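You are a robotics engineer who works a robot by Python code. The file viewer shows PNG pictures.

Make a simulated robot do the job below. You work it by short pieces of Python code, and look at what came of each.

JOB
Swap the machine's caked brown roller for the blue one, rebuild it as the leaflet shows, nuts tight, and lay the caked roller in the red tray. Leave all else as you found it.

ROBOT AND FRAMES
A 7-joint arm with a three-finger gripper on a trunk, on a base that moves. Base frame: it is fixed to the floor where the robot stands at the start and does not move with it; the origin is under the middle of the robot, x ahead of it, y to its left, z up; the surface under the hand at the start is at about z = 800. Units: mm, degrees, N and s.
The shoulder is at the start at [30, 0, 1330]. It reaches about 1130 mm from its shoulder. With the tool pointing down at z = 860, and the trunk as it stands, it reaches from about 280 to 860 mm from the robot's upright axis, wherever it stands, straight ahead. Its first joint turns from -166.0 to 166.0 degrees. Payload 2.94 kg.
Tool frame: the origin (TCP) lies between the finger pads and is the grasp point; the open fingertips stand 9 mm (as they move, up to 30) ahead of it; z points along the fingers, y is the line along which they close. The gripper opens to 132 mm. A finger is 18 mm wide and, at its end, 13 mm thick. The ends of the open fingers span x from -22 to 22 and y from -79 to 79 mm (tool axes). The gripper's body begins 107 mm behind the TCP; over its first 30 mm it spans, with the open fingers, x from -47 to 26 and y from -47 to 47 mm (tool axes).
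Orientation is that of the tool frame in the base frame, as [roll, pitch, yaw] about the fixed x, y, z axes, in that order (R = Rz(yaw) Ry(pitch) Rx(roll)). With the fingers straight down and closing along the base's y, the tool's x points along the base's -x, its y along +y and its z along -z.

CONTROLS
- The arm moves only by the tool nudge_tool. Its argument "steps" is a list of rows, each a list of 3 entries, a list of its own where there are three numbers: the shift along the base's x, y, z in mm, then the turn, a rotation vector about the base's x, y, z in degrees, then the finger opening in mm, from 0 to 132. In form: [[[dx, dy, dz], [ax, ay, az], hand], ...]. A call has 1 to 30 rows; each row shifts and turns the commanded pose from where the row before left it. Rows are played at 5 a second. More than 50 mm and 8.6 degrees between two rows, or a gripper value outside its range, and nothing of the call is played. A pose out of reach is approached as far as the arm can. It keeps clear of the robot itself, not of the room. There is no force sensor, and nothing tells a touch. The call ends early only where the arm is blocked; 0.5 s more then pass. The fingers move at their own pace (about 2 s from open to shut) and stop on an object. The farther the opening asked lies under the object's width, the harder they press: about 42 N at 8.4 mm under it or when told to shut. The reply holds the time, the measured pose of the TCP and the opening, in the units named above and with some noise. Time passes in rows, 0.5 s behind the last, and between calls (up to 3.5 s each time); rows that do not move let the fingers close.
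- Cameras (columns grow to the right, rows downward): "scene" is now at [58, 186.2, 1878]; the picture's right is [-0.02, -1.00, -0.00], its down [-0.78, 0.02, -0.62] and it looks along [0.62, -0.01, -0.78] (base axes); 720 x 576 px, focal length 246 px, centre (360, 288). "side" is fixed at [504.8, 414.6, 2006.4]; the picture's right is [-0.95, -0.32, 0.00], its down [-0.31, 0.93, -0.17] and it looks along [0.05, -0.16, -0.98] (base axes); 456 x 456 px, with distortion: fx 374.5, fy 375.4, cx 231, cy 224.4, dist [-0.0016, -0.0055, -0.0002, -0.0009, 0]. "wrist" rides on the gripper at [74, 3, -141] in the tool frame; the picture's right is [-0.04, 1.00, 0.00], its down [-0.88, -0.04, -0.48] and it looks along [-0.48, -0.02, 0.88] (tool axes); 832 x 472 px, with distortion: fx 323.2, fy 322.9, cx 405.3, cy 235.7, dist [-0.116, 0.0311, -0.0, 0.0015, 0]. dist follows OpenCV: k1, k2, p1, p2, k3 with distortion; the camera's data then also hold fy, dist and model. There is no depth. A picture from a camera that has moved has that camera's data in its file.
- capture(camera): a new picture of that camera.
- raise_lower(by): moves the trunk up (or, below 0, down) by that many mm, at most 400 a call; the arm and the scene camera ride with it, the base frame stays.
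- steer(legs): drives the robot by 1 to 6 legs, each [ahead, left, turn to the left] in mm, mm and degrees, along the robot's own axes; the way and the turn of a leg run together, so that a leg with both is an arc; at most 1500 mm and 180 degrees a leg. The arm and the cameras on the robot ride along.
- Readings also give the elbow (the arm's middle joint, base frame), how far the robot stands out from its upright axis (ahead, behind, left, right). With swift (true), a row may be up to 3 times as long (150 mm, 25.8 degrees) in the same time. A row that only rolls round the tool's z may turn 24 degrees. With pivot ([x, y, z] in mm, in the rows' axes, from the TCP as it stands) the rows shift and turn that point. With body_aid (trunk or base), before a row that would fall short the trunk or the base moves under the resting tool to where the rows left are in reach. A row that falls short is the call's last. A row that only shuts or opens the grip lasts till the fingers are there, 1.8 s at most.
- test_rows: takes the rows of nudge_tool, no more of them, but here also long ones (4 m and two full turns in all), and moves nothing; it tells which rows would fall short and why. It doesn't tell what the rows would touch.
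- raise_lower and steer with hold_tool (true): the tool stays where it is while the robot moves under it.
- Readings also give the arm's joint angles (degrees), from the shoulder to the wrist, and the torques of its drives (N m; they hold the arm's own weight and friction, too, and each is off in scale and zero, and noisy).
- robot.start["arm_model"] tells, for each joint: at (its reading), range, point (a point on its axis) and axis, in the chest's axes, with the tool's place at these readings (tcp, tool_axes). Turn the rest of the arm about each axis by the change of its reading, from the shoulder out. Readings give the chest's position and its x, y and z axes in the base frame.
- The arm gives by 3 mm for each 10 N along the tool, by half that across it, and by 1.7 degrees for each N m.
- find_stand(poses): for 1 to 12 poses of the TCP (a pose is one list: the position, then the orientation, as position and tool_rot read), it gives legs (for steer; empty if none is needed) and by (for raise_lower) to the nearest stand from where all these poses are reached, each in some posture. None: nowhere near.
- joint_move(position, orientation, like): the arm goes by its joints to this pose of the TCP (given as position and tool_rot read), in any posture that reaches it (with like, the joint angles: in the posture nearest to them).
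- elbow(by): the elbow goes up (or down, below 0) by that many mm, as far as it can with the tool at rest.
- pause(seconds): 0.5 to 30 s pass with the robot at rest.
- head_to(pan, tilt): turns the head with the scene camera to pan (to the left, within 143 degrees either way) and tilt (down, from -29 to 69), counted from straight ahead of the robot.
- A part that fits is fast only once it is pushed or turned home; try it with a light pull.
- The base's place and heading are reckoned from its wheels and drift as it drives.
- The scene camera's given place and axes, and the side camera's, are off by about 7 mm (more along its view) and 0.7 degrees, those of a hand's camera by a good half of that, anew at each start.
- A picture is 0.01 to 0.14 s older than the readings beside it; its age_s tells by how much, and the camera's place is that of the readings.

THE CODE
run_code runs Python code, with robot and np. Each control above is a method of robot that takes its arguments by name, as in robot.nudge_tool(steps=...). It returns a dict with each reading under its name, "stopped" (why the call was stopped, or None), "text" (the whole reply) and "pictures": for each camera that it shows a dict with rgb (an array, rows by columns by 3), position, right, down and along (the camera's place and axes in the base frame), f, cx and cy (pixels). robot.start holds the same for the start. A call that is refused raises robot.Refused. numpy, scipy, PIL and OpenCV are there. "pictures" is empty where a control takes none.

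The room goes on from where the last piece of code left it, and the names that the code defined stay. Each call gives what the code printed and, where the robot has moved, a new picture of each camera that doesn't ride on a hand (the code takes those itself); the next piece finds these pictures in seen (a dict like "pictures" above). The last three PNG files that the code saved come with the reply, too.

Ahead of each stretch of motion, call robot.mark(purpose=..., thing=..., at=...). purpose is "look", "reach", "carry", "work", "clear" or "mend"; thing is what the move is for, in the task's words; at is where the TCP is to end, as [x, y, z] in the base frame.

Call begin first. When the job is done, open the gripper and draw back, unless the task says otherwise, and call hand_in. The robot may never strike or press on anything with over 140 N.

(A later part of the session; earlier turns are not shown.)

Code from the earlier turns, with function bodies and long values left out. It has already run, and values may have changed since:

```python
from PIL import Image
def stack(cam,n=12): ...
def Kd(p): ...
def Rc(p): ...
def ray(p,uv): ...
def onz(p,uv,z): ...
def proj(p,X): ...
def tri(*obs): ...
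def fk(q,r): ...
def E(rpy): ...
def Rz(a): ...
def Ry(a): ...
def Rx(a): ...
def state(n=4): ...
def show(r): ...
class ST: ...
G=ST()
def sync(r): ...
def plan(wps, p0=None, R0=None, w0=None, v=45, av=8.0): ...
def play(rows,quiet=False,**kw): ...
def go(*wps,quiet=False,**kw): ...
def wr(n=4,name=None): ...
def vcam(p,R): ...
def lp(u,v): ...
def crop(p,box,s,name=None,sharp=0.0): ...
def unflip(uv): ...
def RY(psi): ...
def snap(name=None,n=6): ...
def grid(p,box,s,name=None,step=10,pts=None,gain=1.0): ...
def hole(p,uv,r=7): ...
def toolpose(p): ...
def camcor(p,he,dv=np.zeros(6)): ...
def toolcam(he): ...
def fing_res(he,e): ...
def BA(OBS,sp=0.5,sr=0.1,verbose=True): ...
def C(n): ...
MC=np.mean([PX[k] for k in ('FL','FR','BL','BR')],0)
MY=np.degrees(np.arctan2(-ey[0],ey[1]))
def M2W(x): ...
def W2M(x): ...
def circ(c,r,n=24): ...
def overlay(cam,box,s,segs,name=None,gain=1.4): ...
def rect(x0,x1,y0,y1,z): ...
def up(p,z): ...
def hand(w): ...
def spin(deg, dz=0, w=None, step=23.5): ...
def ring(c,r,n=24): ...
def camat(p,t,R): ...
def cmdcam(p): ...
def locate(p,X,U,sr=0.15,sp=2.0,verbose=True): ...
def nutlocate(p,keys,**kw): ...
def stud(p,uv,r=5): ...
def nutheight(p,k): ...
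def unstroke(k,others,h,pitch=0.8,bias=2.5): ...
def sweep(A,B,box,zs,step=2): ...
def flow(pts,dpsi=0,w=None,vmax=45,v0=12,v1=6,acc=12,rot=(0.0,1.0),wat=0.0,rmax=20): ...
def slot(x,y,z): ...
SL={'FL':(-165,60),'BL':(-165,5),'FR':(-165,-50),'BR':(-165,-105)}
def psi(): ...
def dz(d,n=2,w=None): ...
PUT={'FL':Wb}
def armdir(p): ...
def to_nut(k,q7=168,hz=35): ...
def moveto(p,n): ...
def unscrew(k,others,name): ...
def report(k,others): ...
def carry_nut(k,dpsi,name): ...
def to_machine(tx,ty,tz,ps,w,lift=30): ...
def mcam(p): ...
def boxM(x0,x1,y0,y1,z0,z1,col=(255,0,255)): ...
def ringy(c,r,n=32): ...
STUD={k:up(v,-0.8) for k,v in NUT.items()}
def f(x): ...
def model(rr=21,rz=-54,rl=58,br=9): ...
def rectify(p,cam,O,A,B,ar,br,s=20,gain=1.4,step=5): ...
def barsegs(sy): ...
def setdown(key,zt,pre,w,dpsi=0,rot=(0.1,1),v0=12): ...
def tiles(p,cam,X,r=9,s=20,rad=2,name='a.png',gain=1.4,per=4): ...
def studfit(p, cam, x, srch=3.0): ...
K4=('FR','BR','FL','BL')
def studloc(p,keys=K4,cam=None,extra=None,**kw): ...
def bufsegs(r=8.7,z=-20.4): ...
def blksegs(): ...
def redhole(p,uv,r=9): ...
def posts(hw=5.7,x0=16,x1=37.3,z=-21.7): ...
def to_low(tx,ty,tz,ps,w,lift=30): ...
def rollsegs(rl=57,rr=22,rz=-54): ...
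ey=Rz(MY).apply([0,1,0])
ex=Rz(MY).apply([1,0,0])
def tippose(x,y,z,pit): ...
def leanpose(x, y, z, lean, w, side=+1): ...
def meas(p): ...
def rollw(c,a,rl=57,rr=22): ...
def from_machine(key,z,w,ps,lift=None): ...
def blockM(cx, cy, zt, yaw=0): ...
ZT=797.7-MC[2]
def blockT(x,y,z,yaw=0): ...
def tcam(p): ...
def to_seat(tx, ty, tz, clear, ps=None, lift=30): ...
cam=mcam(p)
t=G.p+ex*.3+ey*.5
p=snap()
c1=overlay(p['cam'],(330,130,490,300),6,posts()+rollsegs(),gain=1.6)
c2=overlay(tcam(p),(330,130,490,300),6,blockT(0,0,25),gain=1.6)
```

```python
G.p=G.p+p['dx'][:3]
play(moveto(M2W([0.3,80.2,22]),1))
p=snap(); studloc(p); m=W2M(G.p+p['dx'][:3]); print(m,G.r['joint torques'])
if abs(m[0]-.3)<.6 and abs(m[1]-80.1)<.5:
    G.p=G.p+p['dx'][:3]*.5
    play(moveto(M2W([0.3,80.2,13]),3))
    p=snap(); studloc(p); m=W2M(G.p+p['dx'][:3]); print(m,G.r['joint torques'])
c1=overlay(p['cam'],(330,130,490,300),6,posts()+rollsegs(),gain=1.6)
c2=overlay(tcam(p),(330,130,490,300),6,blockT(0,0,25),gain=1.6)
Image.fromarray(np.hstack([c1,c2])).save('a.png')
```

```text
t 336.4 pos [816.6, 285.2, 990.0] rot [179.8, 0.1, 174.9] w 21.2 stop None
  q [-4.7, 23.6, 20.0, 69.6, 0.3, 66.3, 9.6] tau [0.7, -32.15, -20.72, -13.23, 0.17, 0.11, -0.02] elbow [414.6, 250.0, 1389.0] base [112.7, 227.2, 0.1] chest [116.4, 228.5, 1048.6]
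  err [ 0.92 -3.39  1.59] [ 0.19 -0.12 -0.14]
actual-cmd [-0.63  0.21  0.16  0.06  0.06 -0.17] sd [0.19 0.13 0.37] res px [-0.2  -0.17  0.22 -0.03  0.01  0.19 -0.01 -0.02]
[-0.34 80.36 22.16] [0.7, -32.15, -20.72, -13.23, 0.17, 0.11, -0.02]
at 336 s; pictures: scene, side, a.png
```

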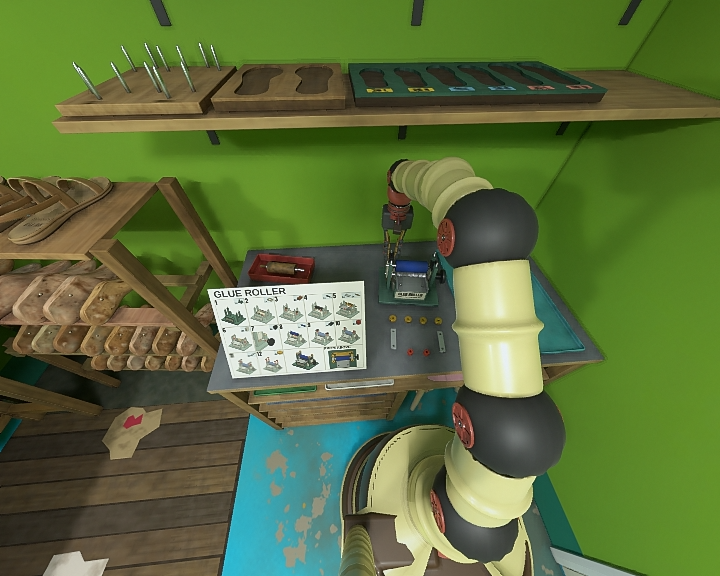

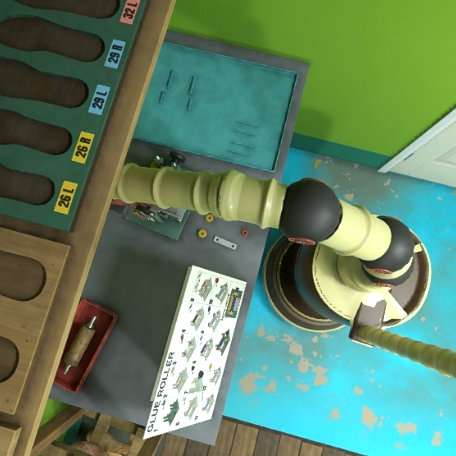

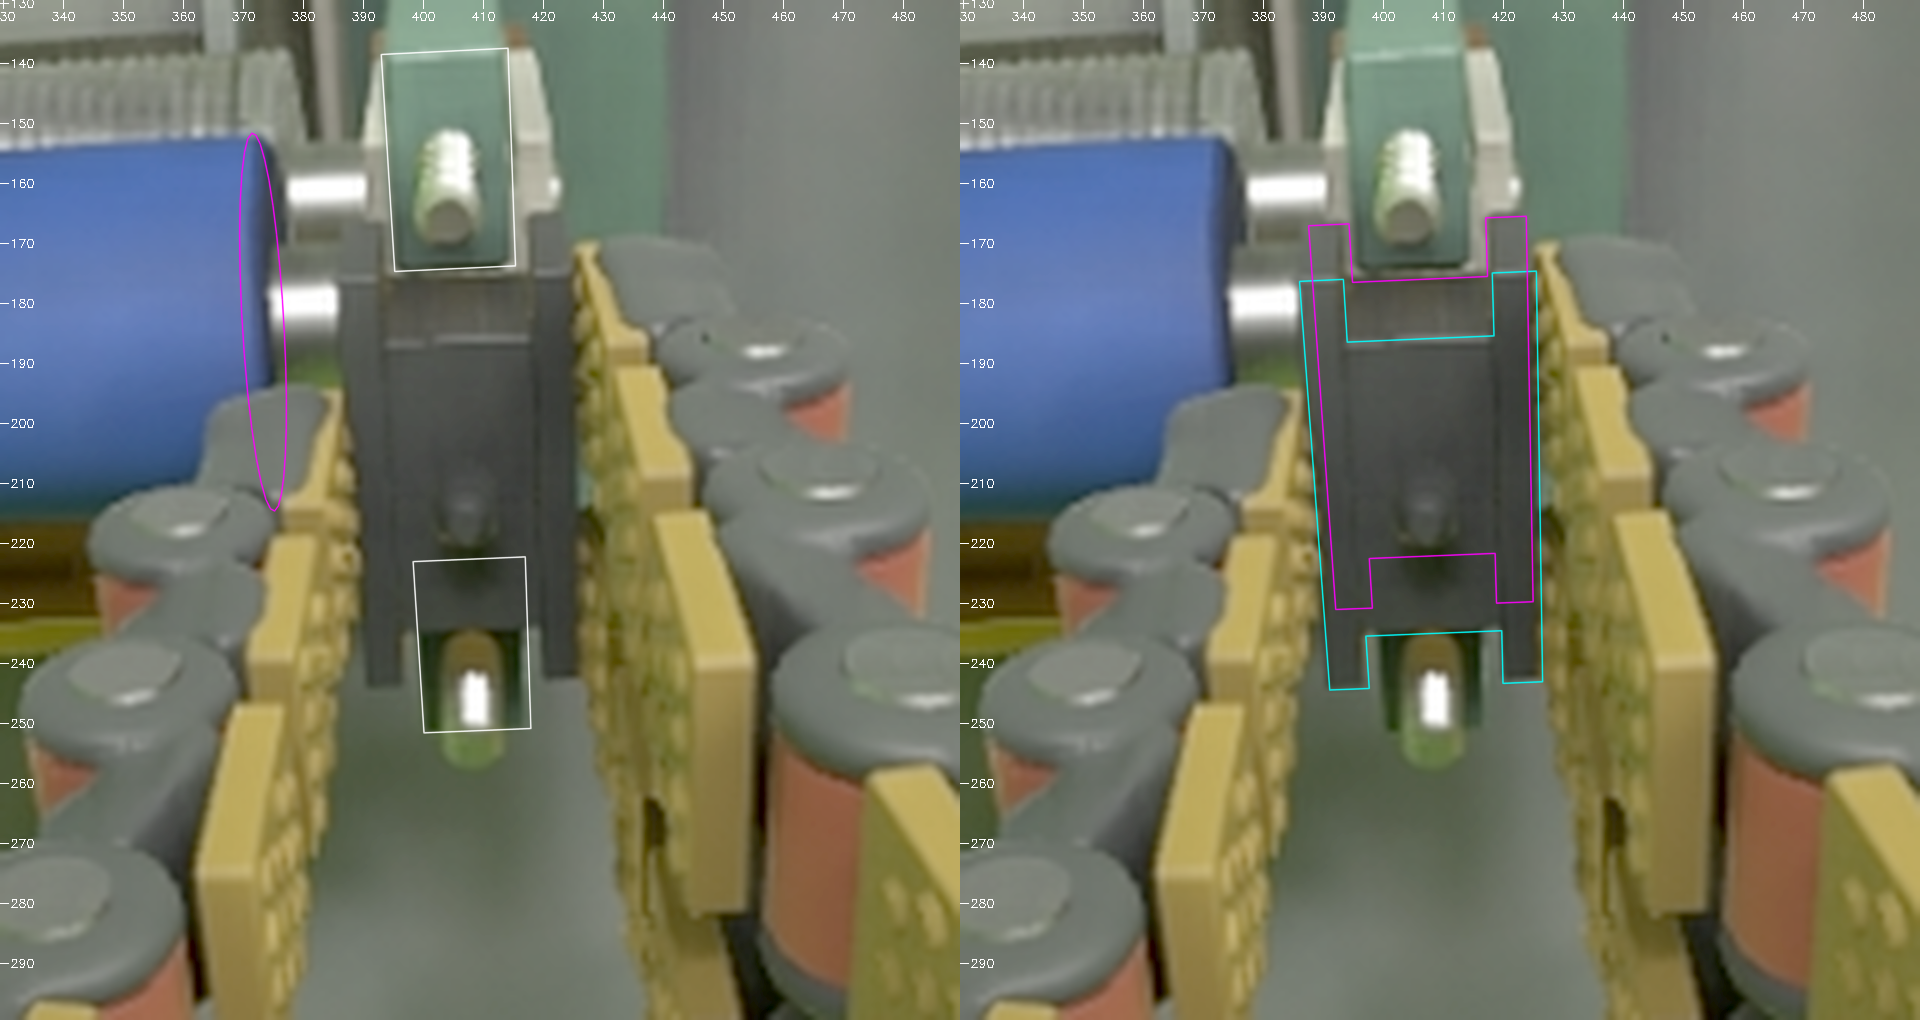

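```python
G.p=G.p+p['dx'][:3]*.8
play(moveto(M2W([0.3,80.1,20.5]),1)+[[[0,0,-2.5],[0,0,0],11.0]]*3)
p=snap(); studloc(p); m=W2M(G.p+p['dx'][:3]); print(m,G.r['joint torques'])
if m[2]<14.5 and G.r['joint torques'][1]<-29:
    G.p=G.p+p['dx'][:3]*.7
    play(flow([M2W([0.3,80.7,-6])],v0=6,v1=3,vmax=8))
    p=snap(); studloc(p); m=W2M(G.p+p['dx'][:3]); print(m,G.r['joint torques'])
c1=overlay(p['cam'],(330,130,490,300),6,posts()+rollsegs(),gain=1.6)
c2=overlay(tcam(p),(330,130,490,300),6,blockT(0,0,25),gain=1.6)
Image.fromarray(np.hstack([c1,c2])).save('a.png')
```

```text
t 337.5 pos [817.0, 285.2, 981.1] rot [179.7, 0.4, 174.9] w 21.2 stop None
  q [-4.7, 23.6, 20.5, 70.0, 0.3, 65.2, 9.7] tau [0.5, -30.97, -20.28, -13.05, 0.17, 0.87, 0.04] elbow [416.3, 249.1, 1388.2] base [112.7, 227.2, 0.1] chest [116.8, 228.4, 1048.6]
  err [ 1.33 -3.29  1.69] [ 0.26 -0.42 -0.14]
actual-cmd [-0.6   1.03  3.17  0.4  -0.13 -0.04] sd [0.19 0.12 0.36] res px [ 0.12 -0.16 -0.06 -0.42 -1.16 -0.19  1.3   0.78]
[-0.39 81.08 16.17] [0.5, -30.97, -20.28, -13.05, 0.17, 0.87, 0.04]
at 338 s; pictures: scene, side, a.png
```

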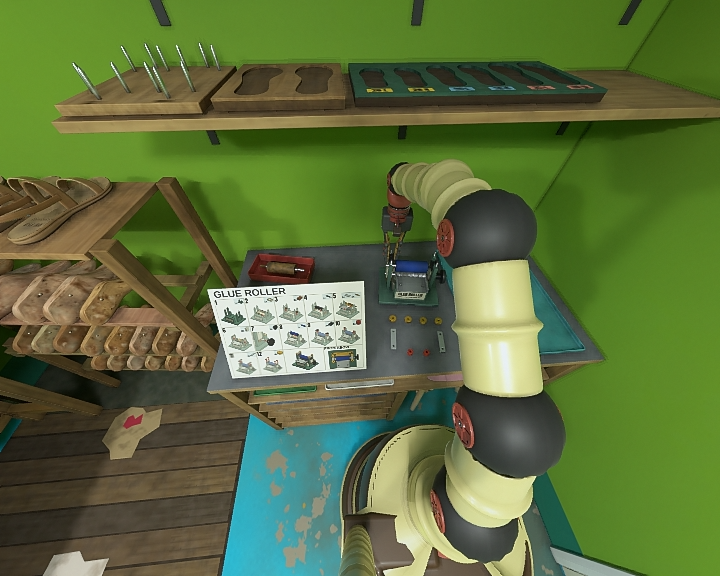

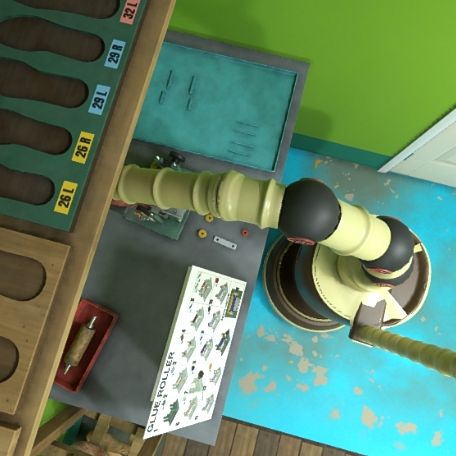

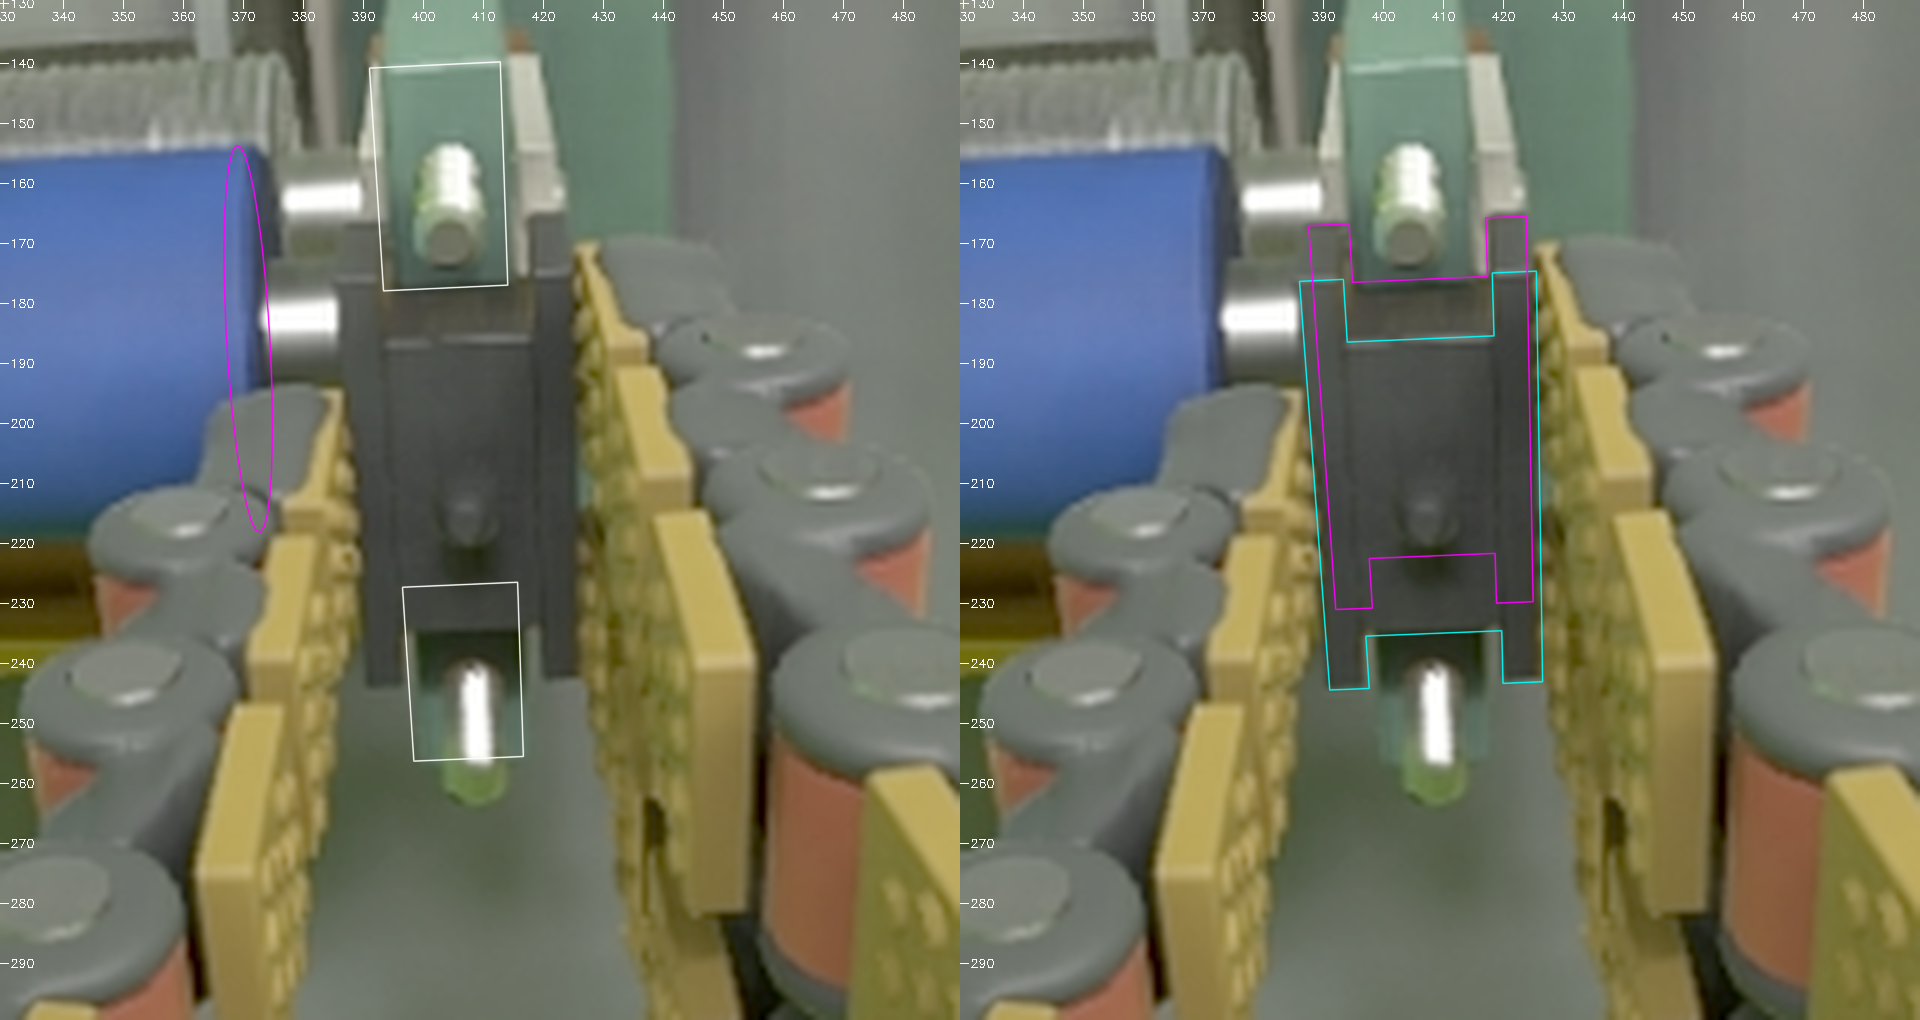

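```python
p=snap(); print(meas(p)); tiles(p,mcam(p),[STUD[k] for k in K4]); 
for ks in (K4,['FL','BL','FR'],['FL','BL','BR']):
    studloc(p,ks); print(W2M(G.p+p['dx'][:3]))
```

```text
[-0.15  1.58  1.91]
[113.97 187.86]
[152.57 268.75]
[401.9  169.86]
[406.46 260.93]
actual-cmd [-0.72  1.05  3.23  0.41 -0.15 -0.01] sd [0.19 0.12 0.36] res px [ 0.15 -0.14 -0.06 -0.41 -1.15 -0.3   1.25  0.88]
[-0.51 81.09 16.23]
actual-cmd [-0.74  1.09  3.26  0.37 -0.21  0.04] sd [0.19 0.12 0.36] res px [-1.16 -0.31  1.16  0.82  0.19 -0.44]
[-0.53 81.13 16.26]
actual-cmd [-0.77  1.06  3.39  0.41 -0.08  0.02] sd [0.2  0.12 0.41] res px [-1.1  -0.28  1.23  0.86  0.08 -0.57]
[-0.56 81.09 16.39]
at 338 s; pictures: a.png
```

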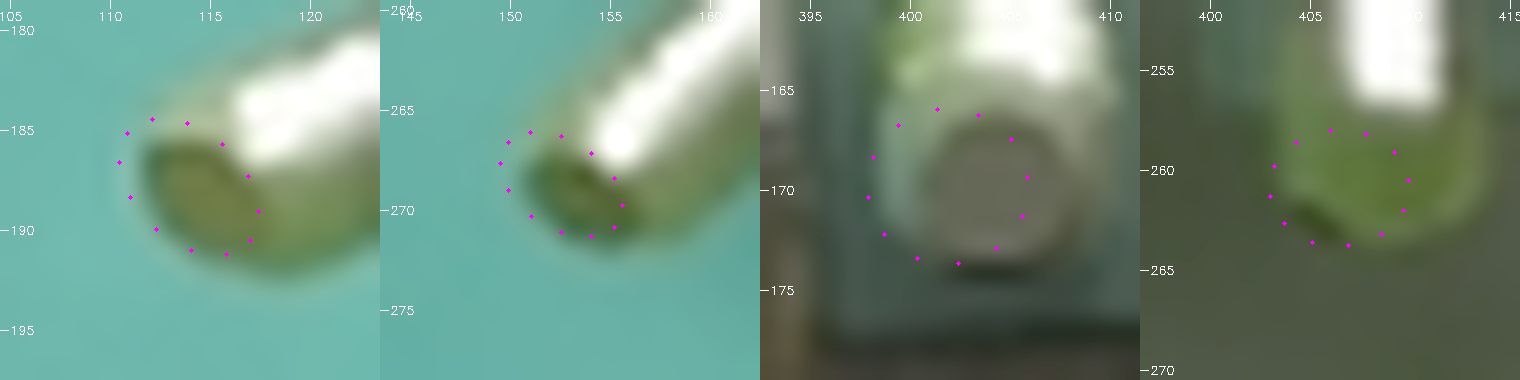

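```python
import itertools
def studloc2(p,keys=K4,verbose=True):
    t0,R0,_=p['cmd']; e=meas(p); best=None
    for cam in (mcam(p),camat(p,t0+e*[0,0,1],R0),camat(p,t0+e*.5,R0)):
        U={k:studfit(p,cam,STUD[k])[0] for k in keys}
        for n in (len(keys),len(keys)-1):
            if n<2: continue
            for ks in itertools.combinations(keys,n):
                q={k:v for k,v in p.items() if k!='cam'}
                x=locate(q,[STUD[k] for k in ks],[U[k] for k in ks],verbose=False)
                U2=[studfit(p,q['cam'],STUD[k],1.5)[0] for k in keys]
                x=locate(q,[STUD[k] for k in keys],U2,verbose=False)
                res=np.linalg.norm(proj(q['cam'],[STUD[k] for k in keys])-U2)
                if best is None or res<best[0]: best=(res,x,q['cam'])
        if best[0]<.6: break
    p['dx']=best[1]; p['cam']=best[2]; p['res']=best[0]
    m=W2M(t0+p['dx'][:3])
    if verbose: print('TCP in M',m,'dx',p['dx'],'res',round(best[0],2),'tau',p['r']['joint torques'])
    return m
studloc2(p)
c1=overlay(p['cam'],(330,130,490,300),6,posts()+rollsegs(),gain=1.6,name='a.png')
```

```text
TCP in M [ 0.02 80.44 14.52] dx [-0.25  0.37  1.52  0.09 -0.05 -0.11] res 0.52 tau [0.5, -30.97, -20.28, -13.05, 0.17, 0.87, 0.04]
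at 338 s; pictures: a.png
```

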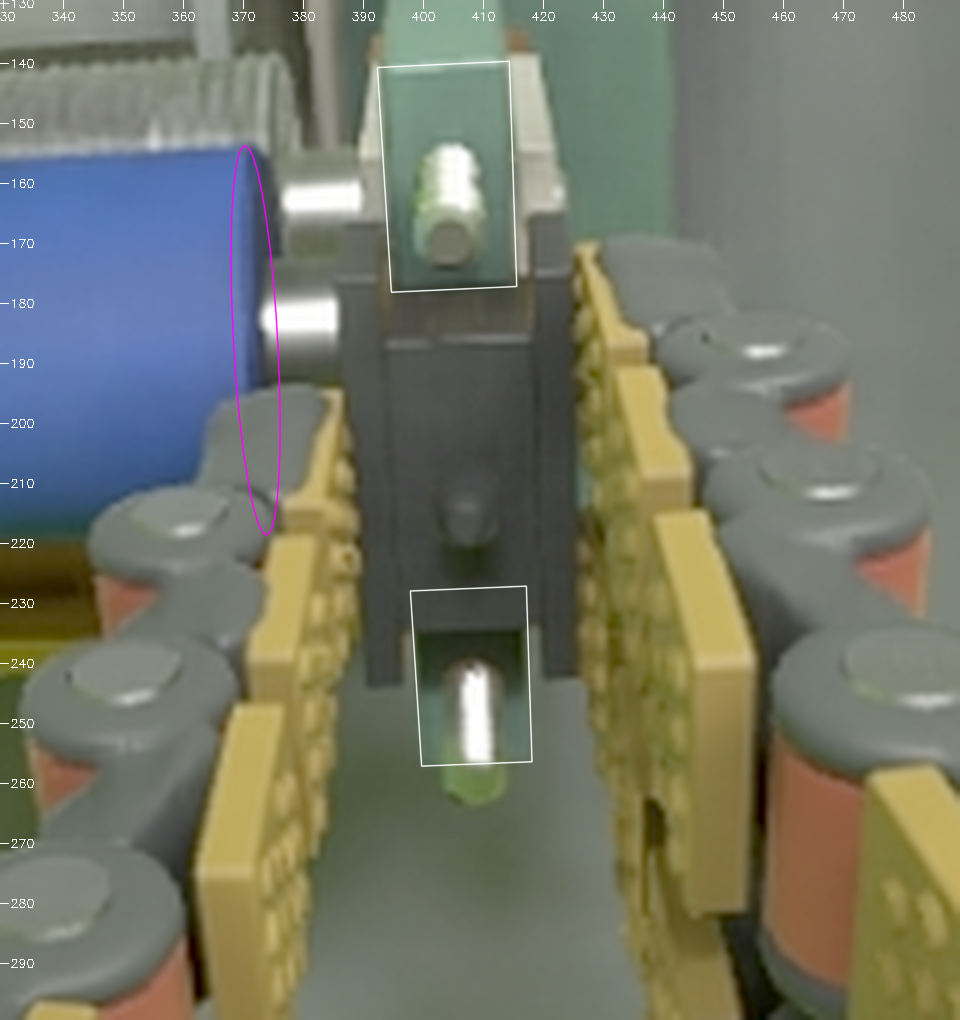

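```python
G.p=G.p+[0,0,1.2]
t=G.p+ex*.55+ey*.4; t[2]=MC[2]-6
play(flow([G.p+ex*.55+[0,0,-4],t],v0=6,v1=3,vmax=8))
p=snap(); m=studloc2(p)
c1=overlay(p['cam'],(330,130,490,300),6,posts()+rollsegs(),gain=1.6)
c2=overlay(tcam(p),(330,130,490,300),6,blockT(0,0,25),gain=1.6)
Image.fromarray(np.hstack([c1,c2])).save('a.png')
```

```text
t 338.4 pos [817.9, 284.9, 963.4] rot [179.8, 0.4, 174.9] w 21.2 stop None
  q [-4.8, 24.1, 21.5, 70.6, 0.1, 63.2, 9.8] tau [-0.19, -29.46, -18.13, -10.64, 0.13, 0.52, 0.06] elbow [422.5, 250.6, 1380.4] base [112.7, 227.2, 0.1] chest [116.6, 228.2, 1048.7]
  err [ 1.65 -3.95  2.99] [ 0.16 -0.42 -0.14]
TCP in M [-0.31 80.64 -3.92] dx [-1.14  0.24  2.08  0.05 -0.06  0.01] res 0.37 tau [-0.19, -29.46, -18.13, -10.64, 0.13, 0.52, 0.06]
at 338 s; pictures: scene, side, a.png
```

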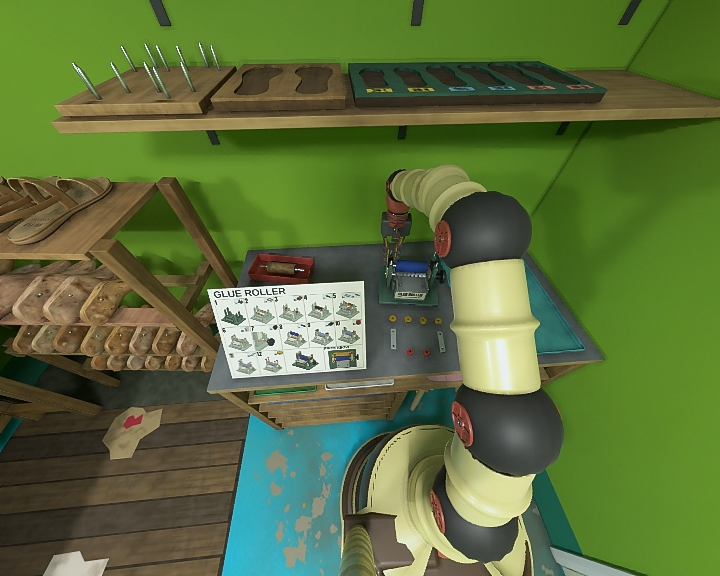

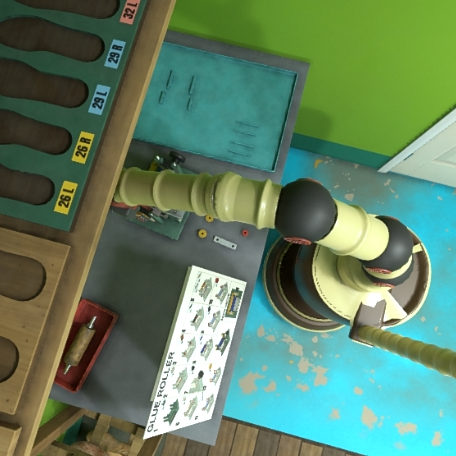

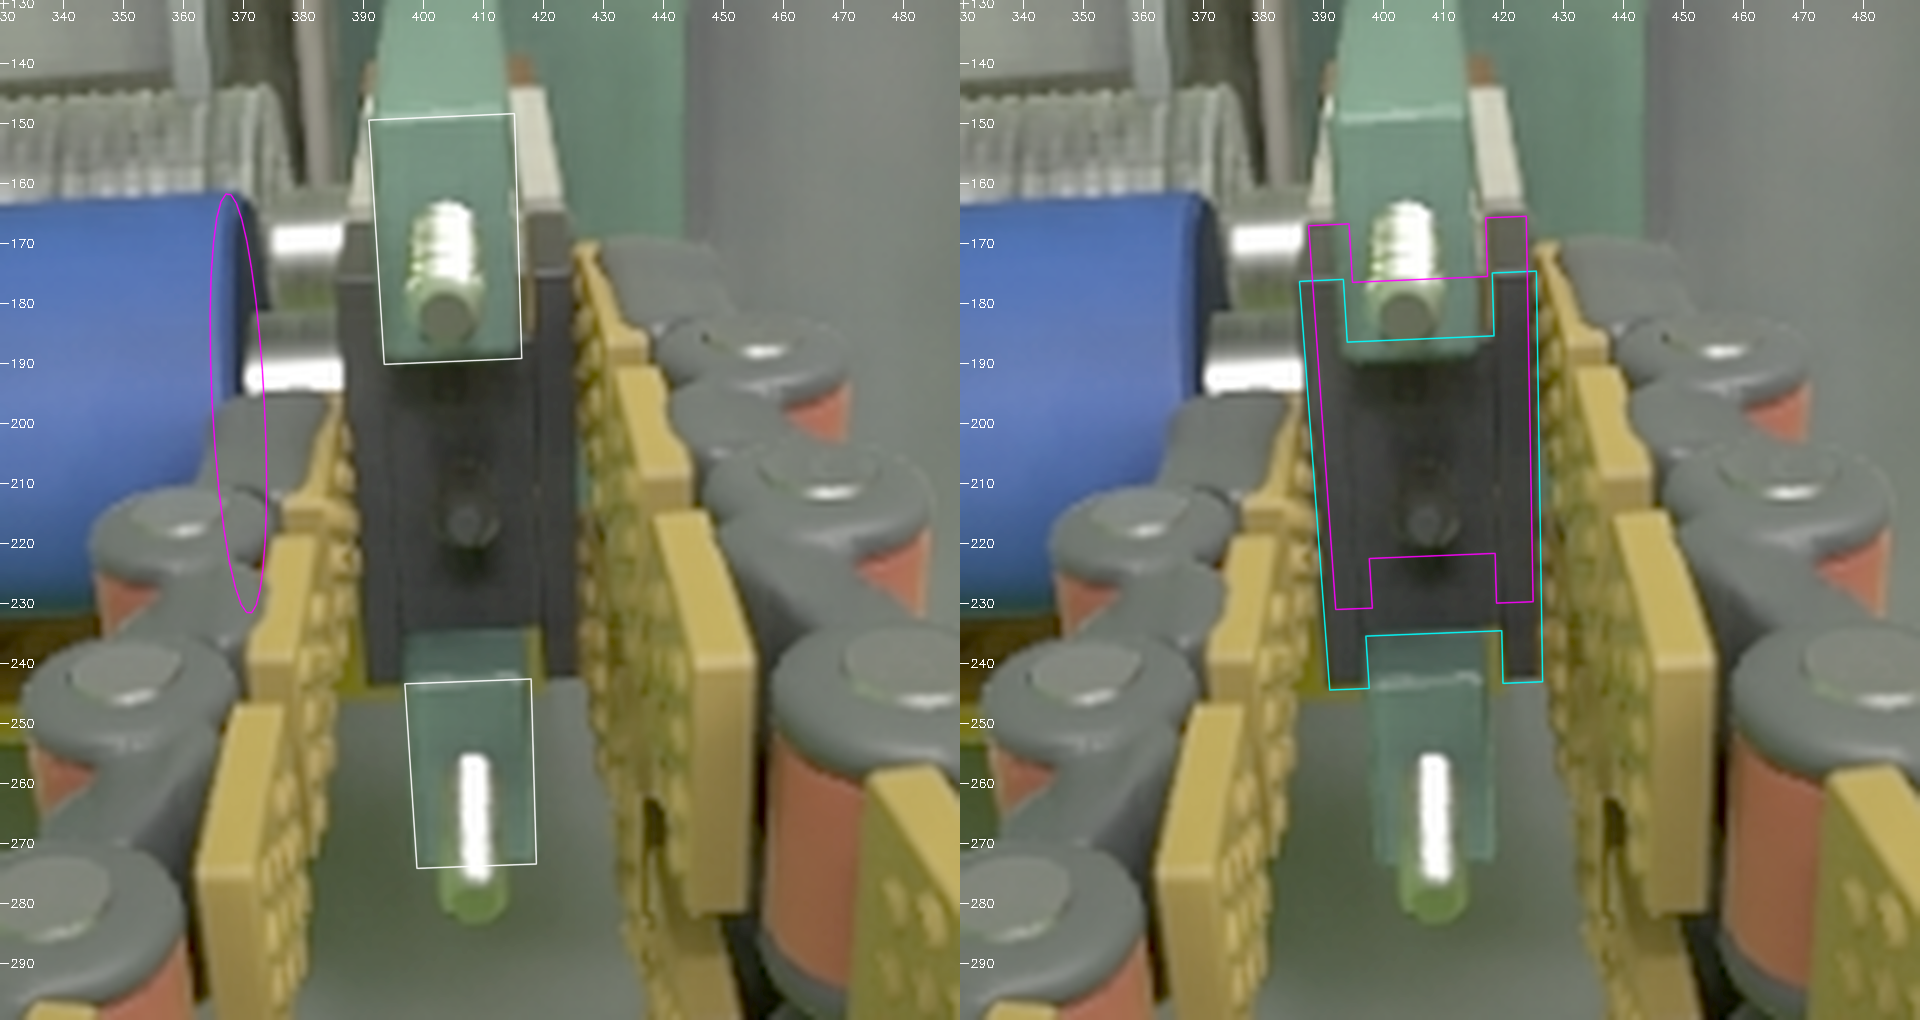

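```python
play([[(ey*.3+[0,0,-1]).tolist(),[0,0,0],11.0]]*3)
p=snap(); m=studloc2(p)
c1=overlay(p['cam'],(330,130,490,300),6,posts()+rollsegs(),gain=1.6)
c2=overlay(tcam(p),(330,130,490,300),6,blockT(0,0,25),gain=1.6)
Image.fromarray(np.hstack([c1,c2])).save('a.png')
```

```text
t 339.5 pos [818.0, 284.5, 957.1] rot [-179.9, 0.0, 174.9] w 21.2 stop None
  q [-4.8, 24.7, 21.6, 70.3, 0.0, 63.1, 9.9] tau [-0.22, -32.25, -20.3, -12.61, 0.44, -0.09, 0.02] elbow [423.7, 249.2, 1377.1] base [112.7, 227.2, 0.1] chest [116.3, 228.4, 1048.5]
  err [ 1.67 -5.24 -0.31] [-0.1   0.01 -0.14]
TCP in M [ 0.15 80.7  -9.71] dx [-0.75 -0.64 -0.71  0.07  0.03 -0.  ] res 0.26 tau [-0.22, -32.25, -20.3, -12.61, 0.44, -0.09, 0.02]
at 339 s; pictures: scene, side, a.png
```

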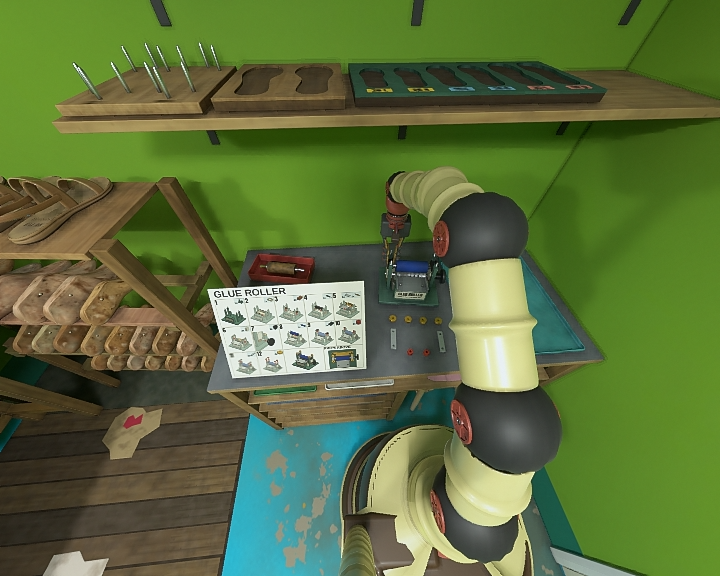

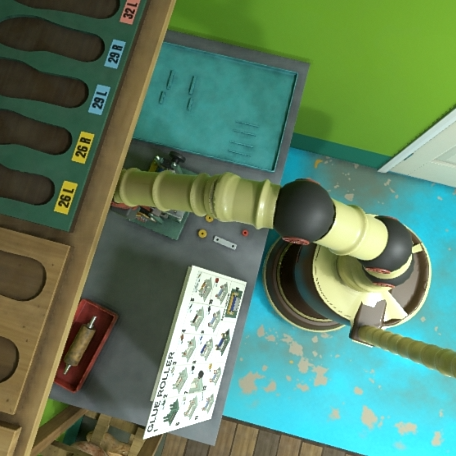

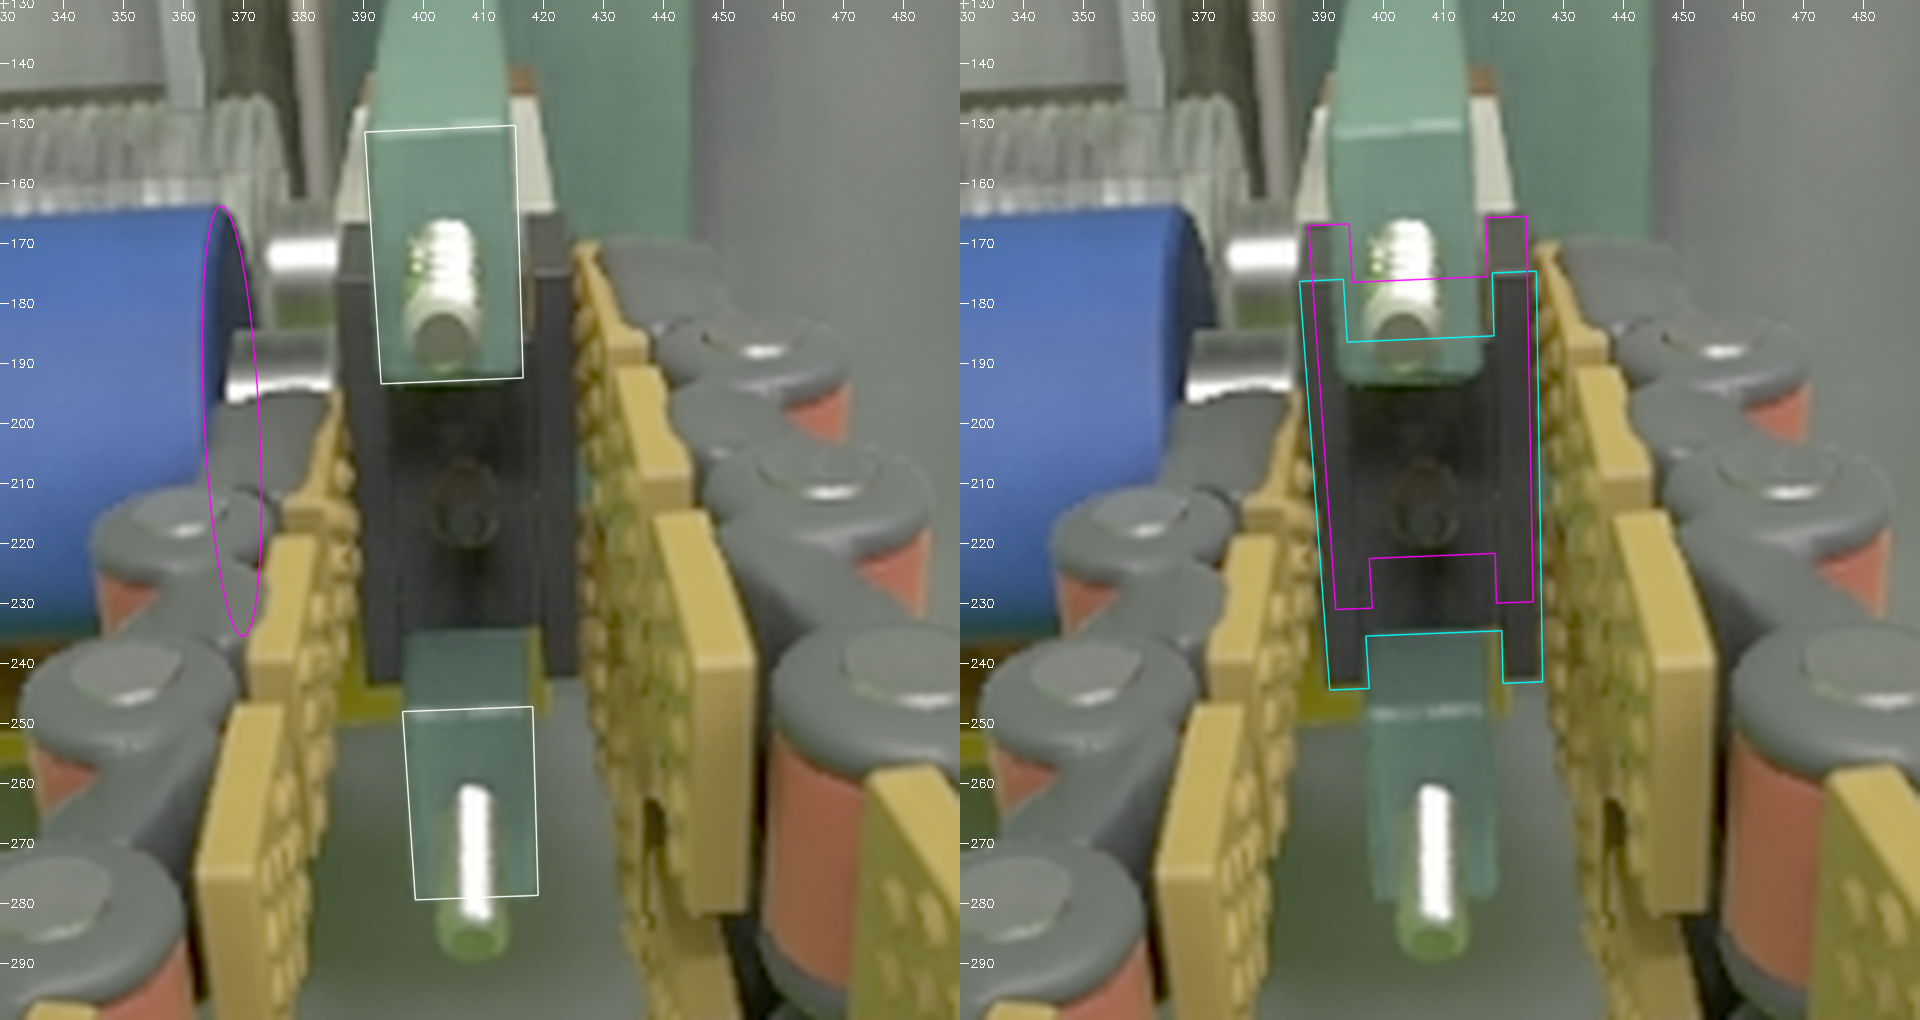

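```python
robot.mark(purpose='clear',thing='left black block',at=M2W([0,81,33]).tolist())
play(dz(-1.3,1)+[[(ey*.6).tolist(),[0,0,0],25.0],[(ey*.9).tolist(),[0,0,0],25.0]]+hand(25))
p=snap(); m=studloc2(p); Xf=p
play(flow([up(G.p,20),up(G.p,44)-ey*1.5],v0=4,v1=12,vmax=16))
p=snap(); m=studloc2(p)
c0=overlay(Xf['cam'],(330,130,490,300),4,posts()+rollsegs()+blockM(0,80,-36.2),gain=1.6)
c1=overlay(p['cam'],(120,120,470,290),4,posts()+rollsegs()+blockM(0,80,-36.2)+blockM(0,-80,-36.2),gain=1.6)
Image.fromarray(np.hstack([c0,c1])).save('a.png')
grid(p,(120,120,470,290),5,'b.png',gain=1.8);
```

```text
t 340.5 pos [815.8, 285.8, 956.6] rot [179.9, 0.2, 175.0] w 24.4 stop None
  q [-4.9, 24.4, 21.7, 70.7, 0.0, 62.8, 9.9] tau [-1.01, -31.27, -18.89, -11.29, 0.38, 0.67, 0.17] elbow [424.6, 250.8, 1381.5] base [112.7, 227.2, 0.1] chest [116.6, 228.4, 1048.6]
  err [-0.66 -5.44  0.49] [ 0.08 -0.21 -0.04]
TCP in M [ -0.69  82.32 -10.01] dx [-1.58 -0.45  0.29  0.05 -0.03  0.12] res 0.36 tau [-1.01, -31.27, -18.89, -11.29, 0.38, 0.67, 0.17]
t 341.8 pos [816.9, 285.8, 1001.7] rot [179.9, 0.0, 174.9] w 24.4 stop None
  q [-4.9, 23.5, 19.4, 69.1, 0.1, 67.6, 9.9] tau [0.14, -31.93, -20.43, -13.49, -0.01, -0.06, -0.01] elbow [414.2, 250.8, 1388.6] base [112.7, 227.2, 0.1] chest [116.1, 228.4, 1048.6]
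  err [ 0.57 -3.94  1.59] [ 0.1  -0.01 -0.14]
TCP in M [-0.28 82.37 33.9 ] dx [-1.04  1.06  0.2   0.07  0.05 -0.15] res 0.32 tau [0.14, -31.93, -20.43, -13.49, -0.01, -0.06, -0.01]
at 342 s; pictures: scene, side, b.png
```

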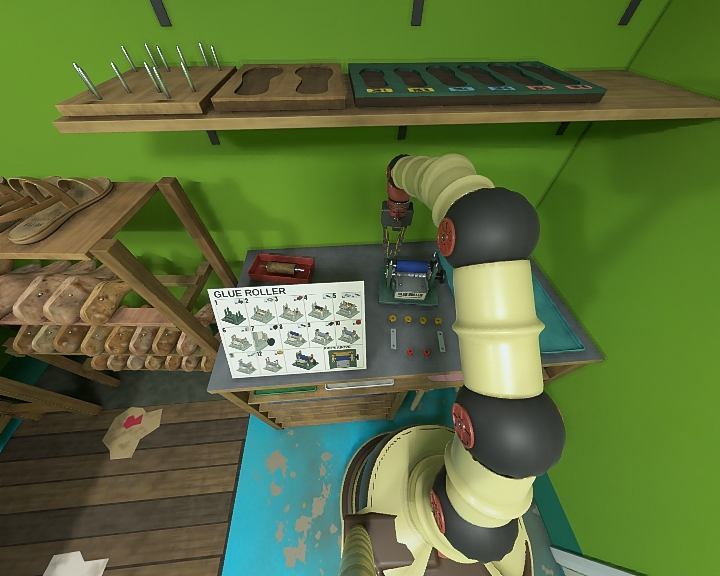

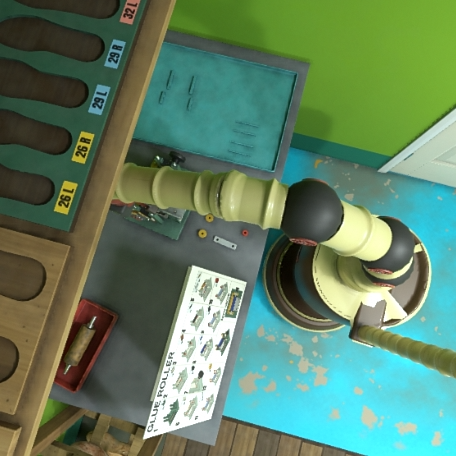

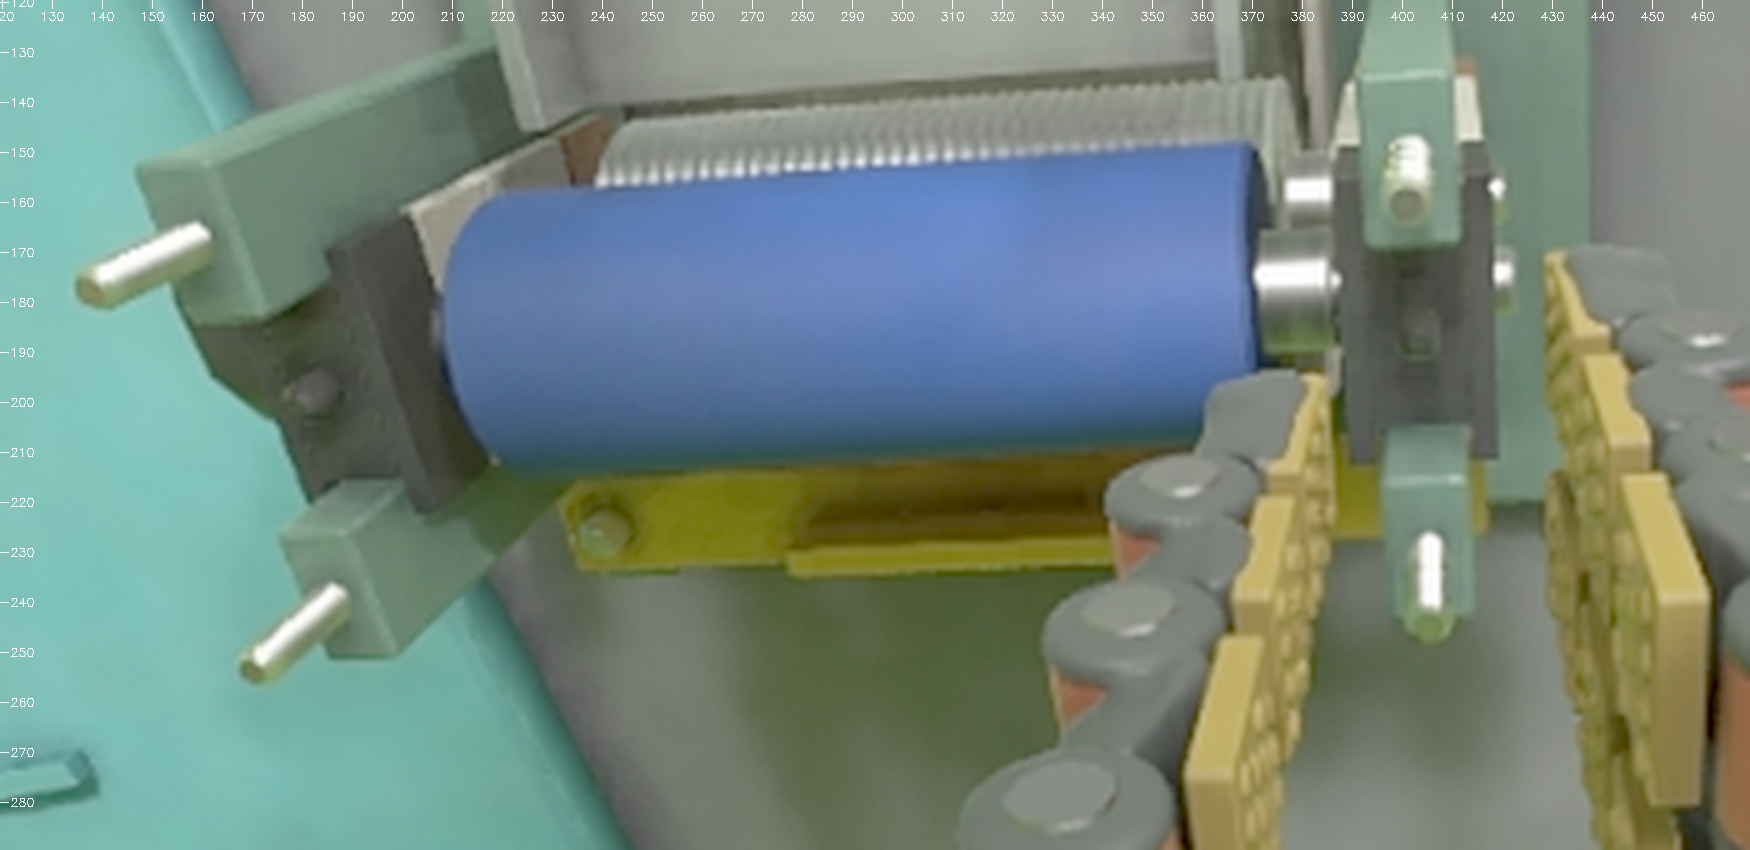

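```python
Xg=p
peg=lambda x,y: [(M2W(circ([x,y,-30.2],2.2)),(255,255,0)),(M2W(circ([x,y,-36.2],3)),(0,255,0))]
c0=overlay(p['cam'],(375,135,435,225),10,blockM(0,80,-36.2)+peg(0,80),gain=2.2)
c1=overlay(p['cam'],(155,145,225,235),10,blockM(0,-80,-36.2)+peg(0,-80),gain=2.2)
c2=overlay(Xf['cam'],(375,160,435,250),10,blockM(0,80,-36.2)+peg(0,80),gain=2.2)
Image.fromarray(np.hstack([c1,c0,c2])).save('a.png')
c=[grid(PUT[k],(370,170,450,260),8,gain=1.5) for k in PUT if k.startswith('buf') and k.endswith('0')]
Image.fromarray(np.hstack(c)).save('b.png'); print(list(PUT))
```

```text
['FL', 'BL', 'FR', 'BR', 'barR0', 'barR', 'barL0', 'barL', 'bufL0', 'bufL', 'bufR0', 'bufR', 'blkL0', 'blkL', 'blkR0', 'blkR']
at 342 s; pictures: a.png, b.png
```

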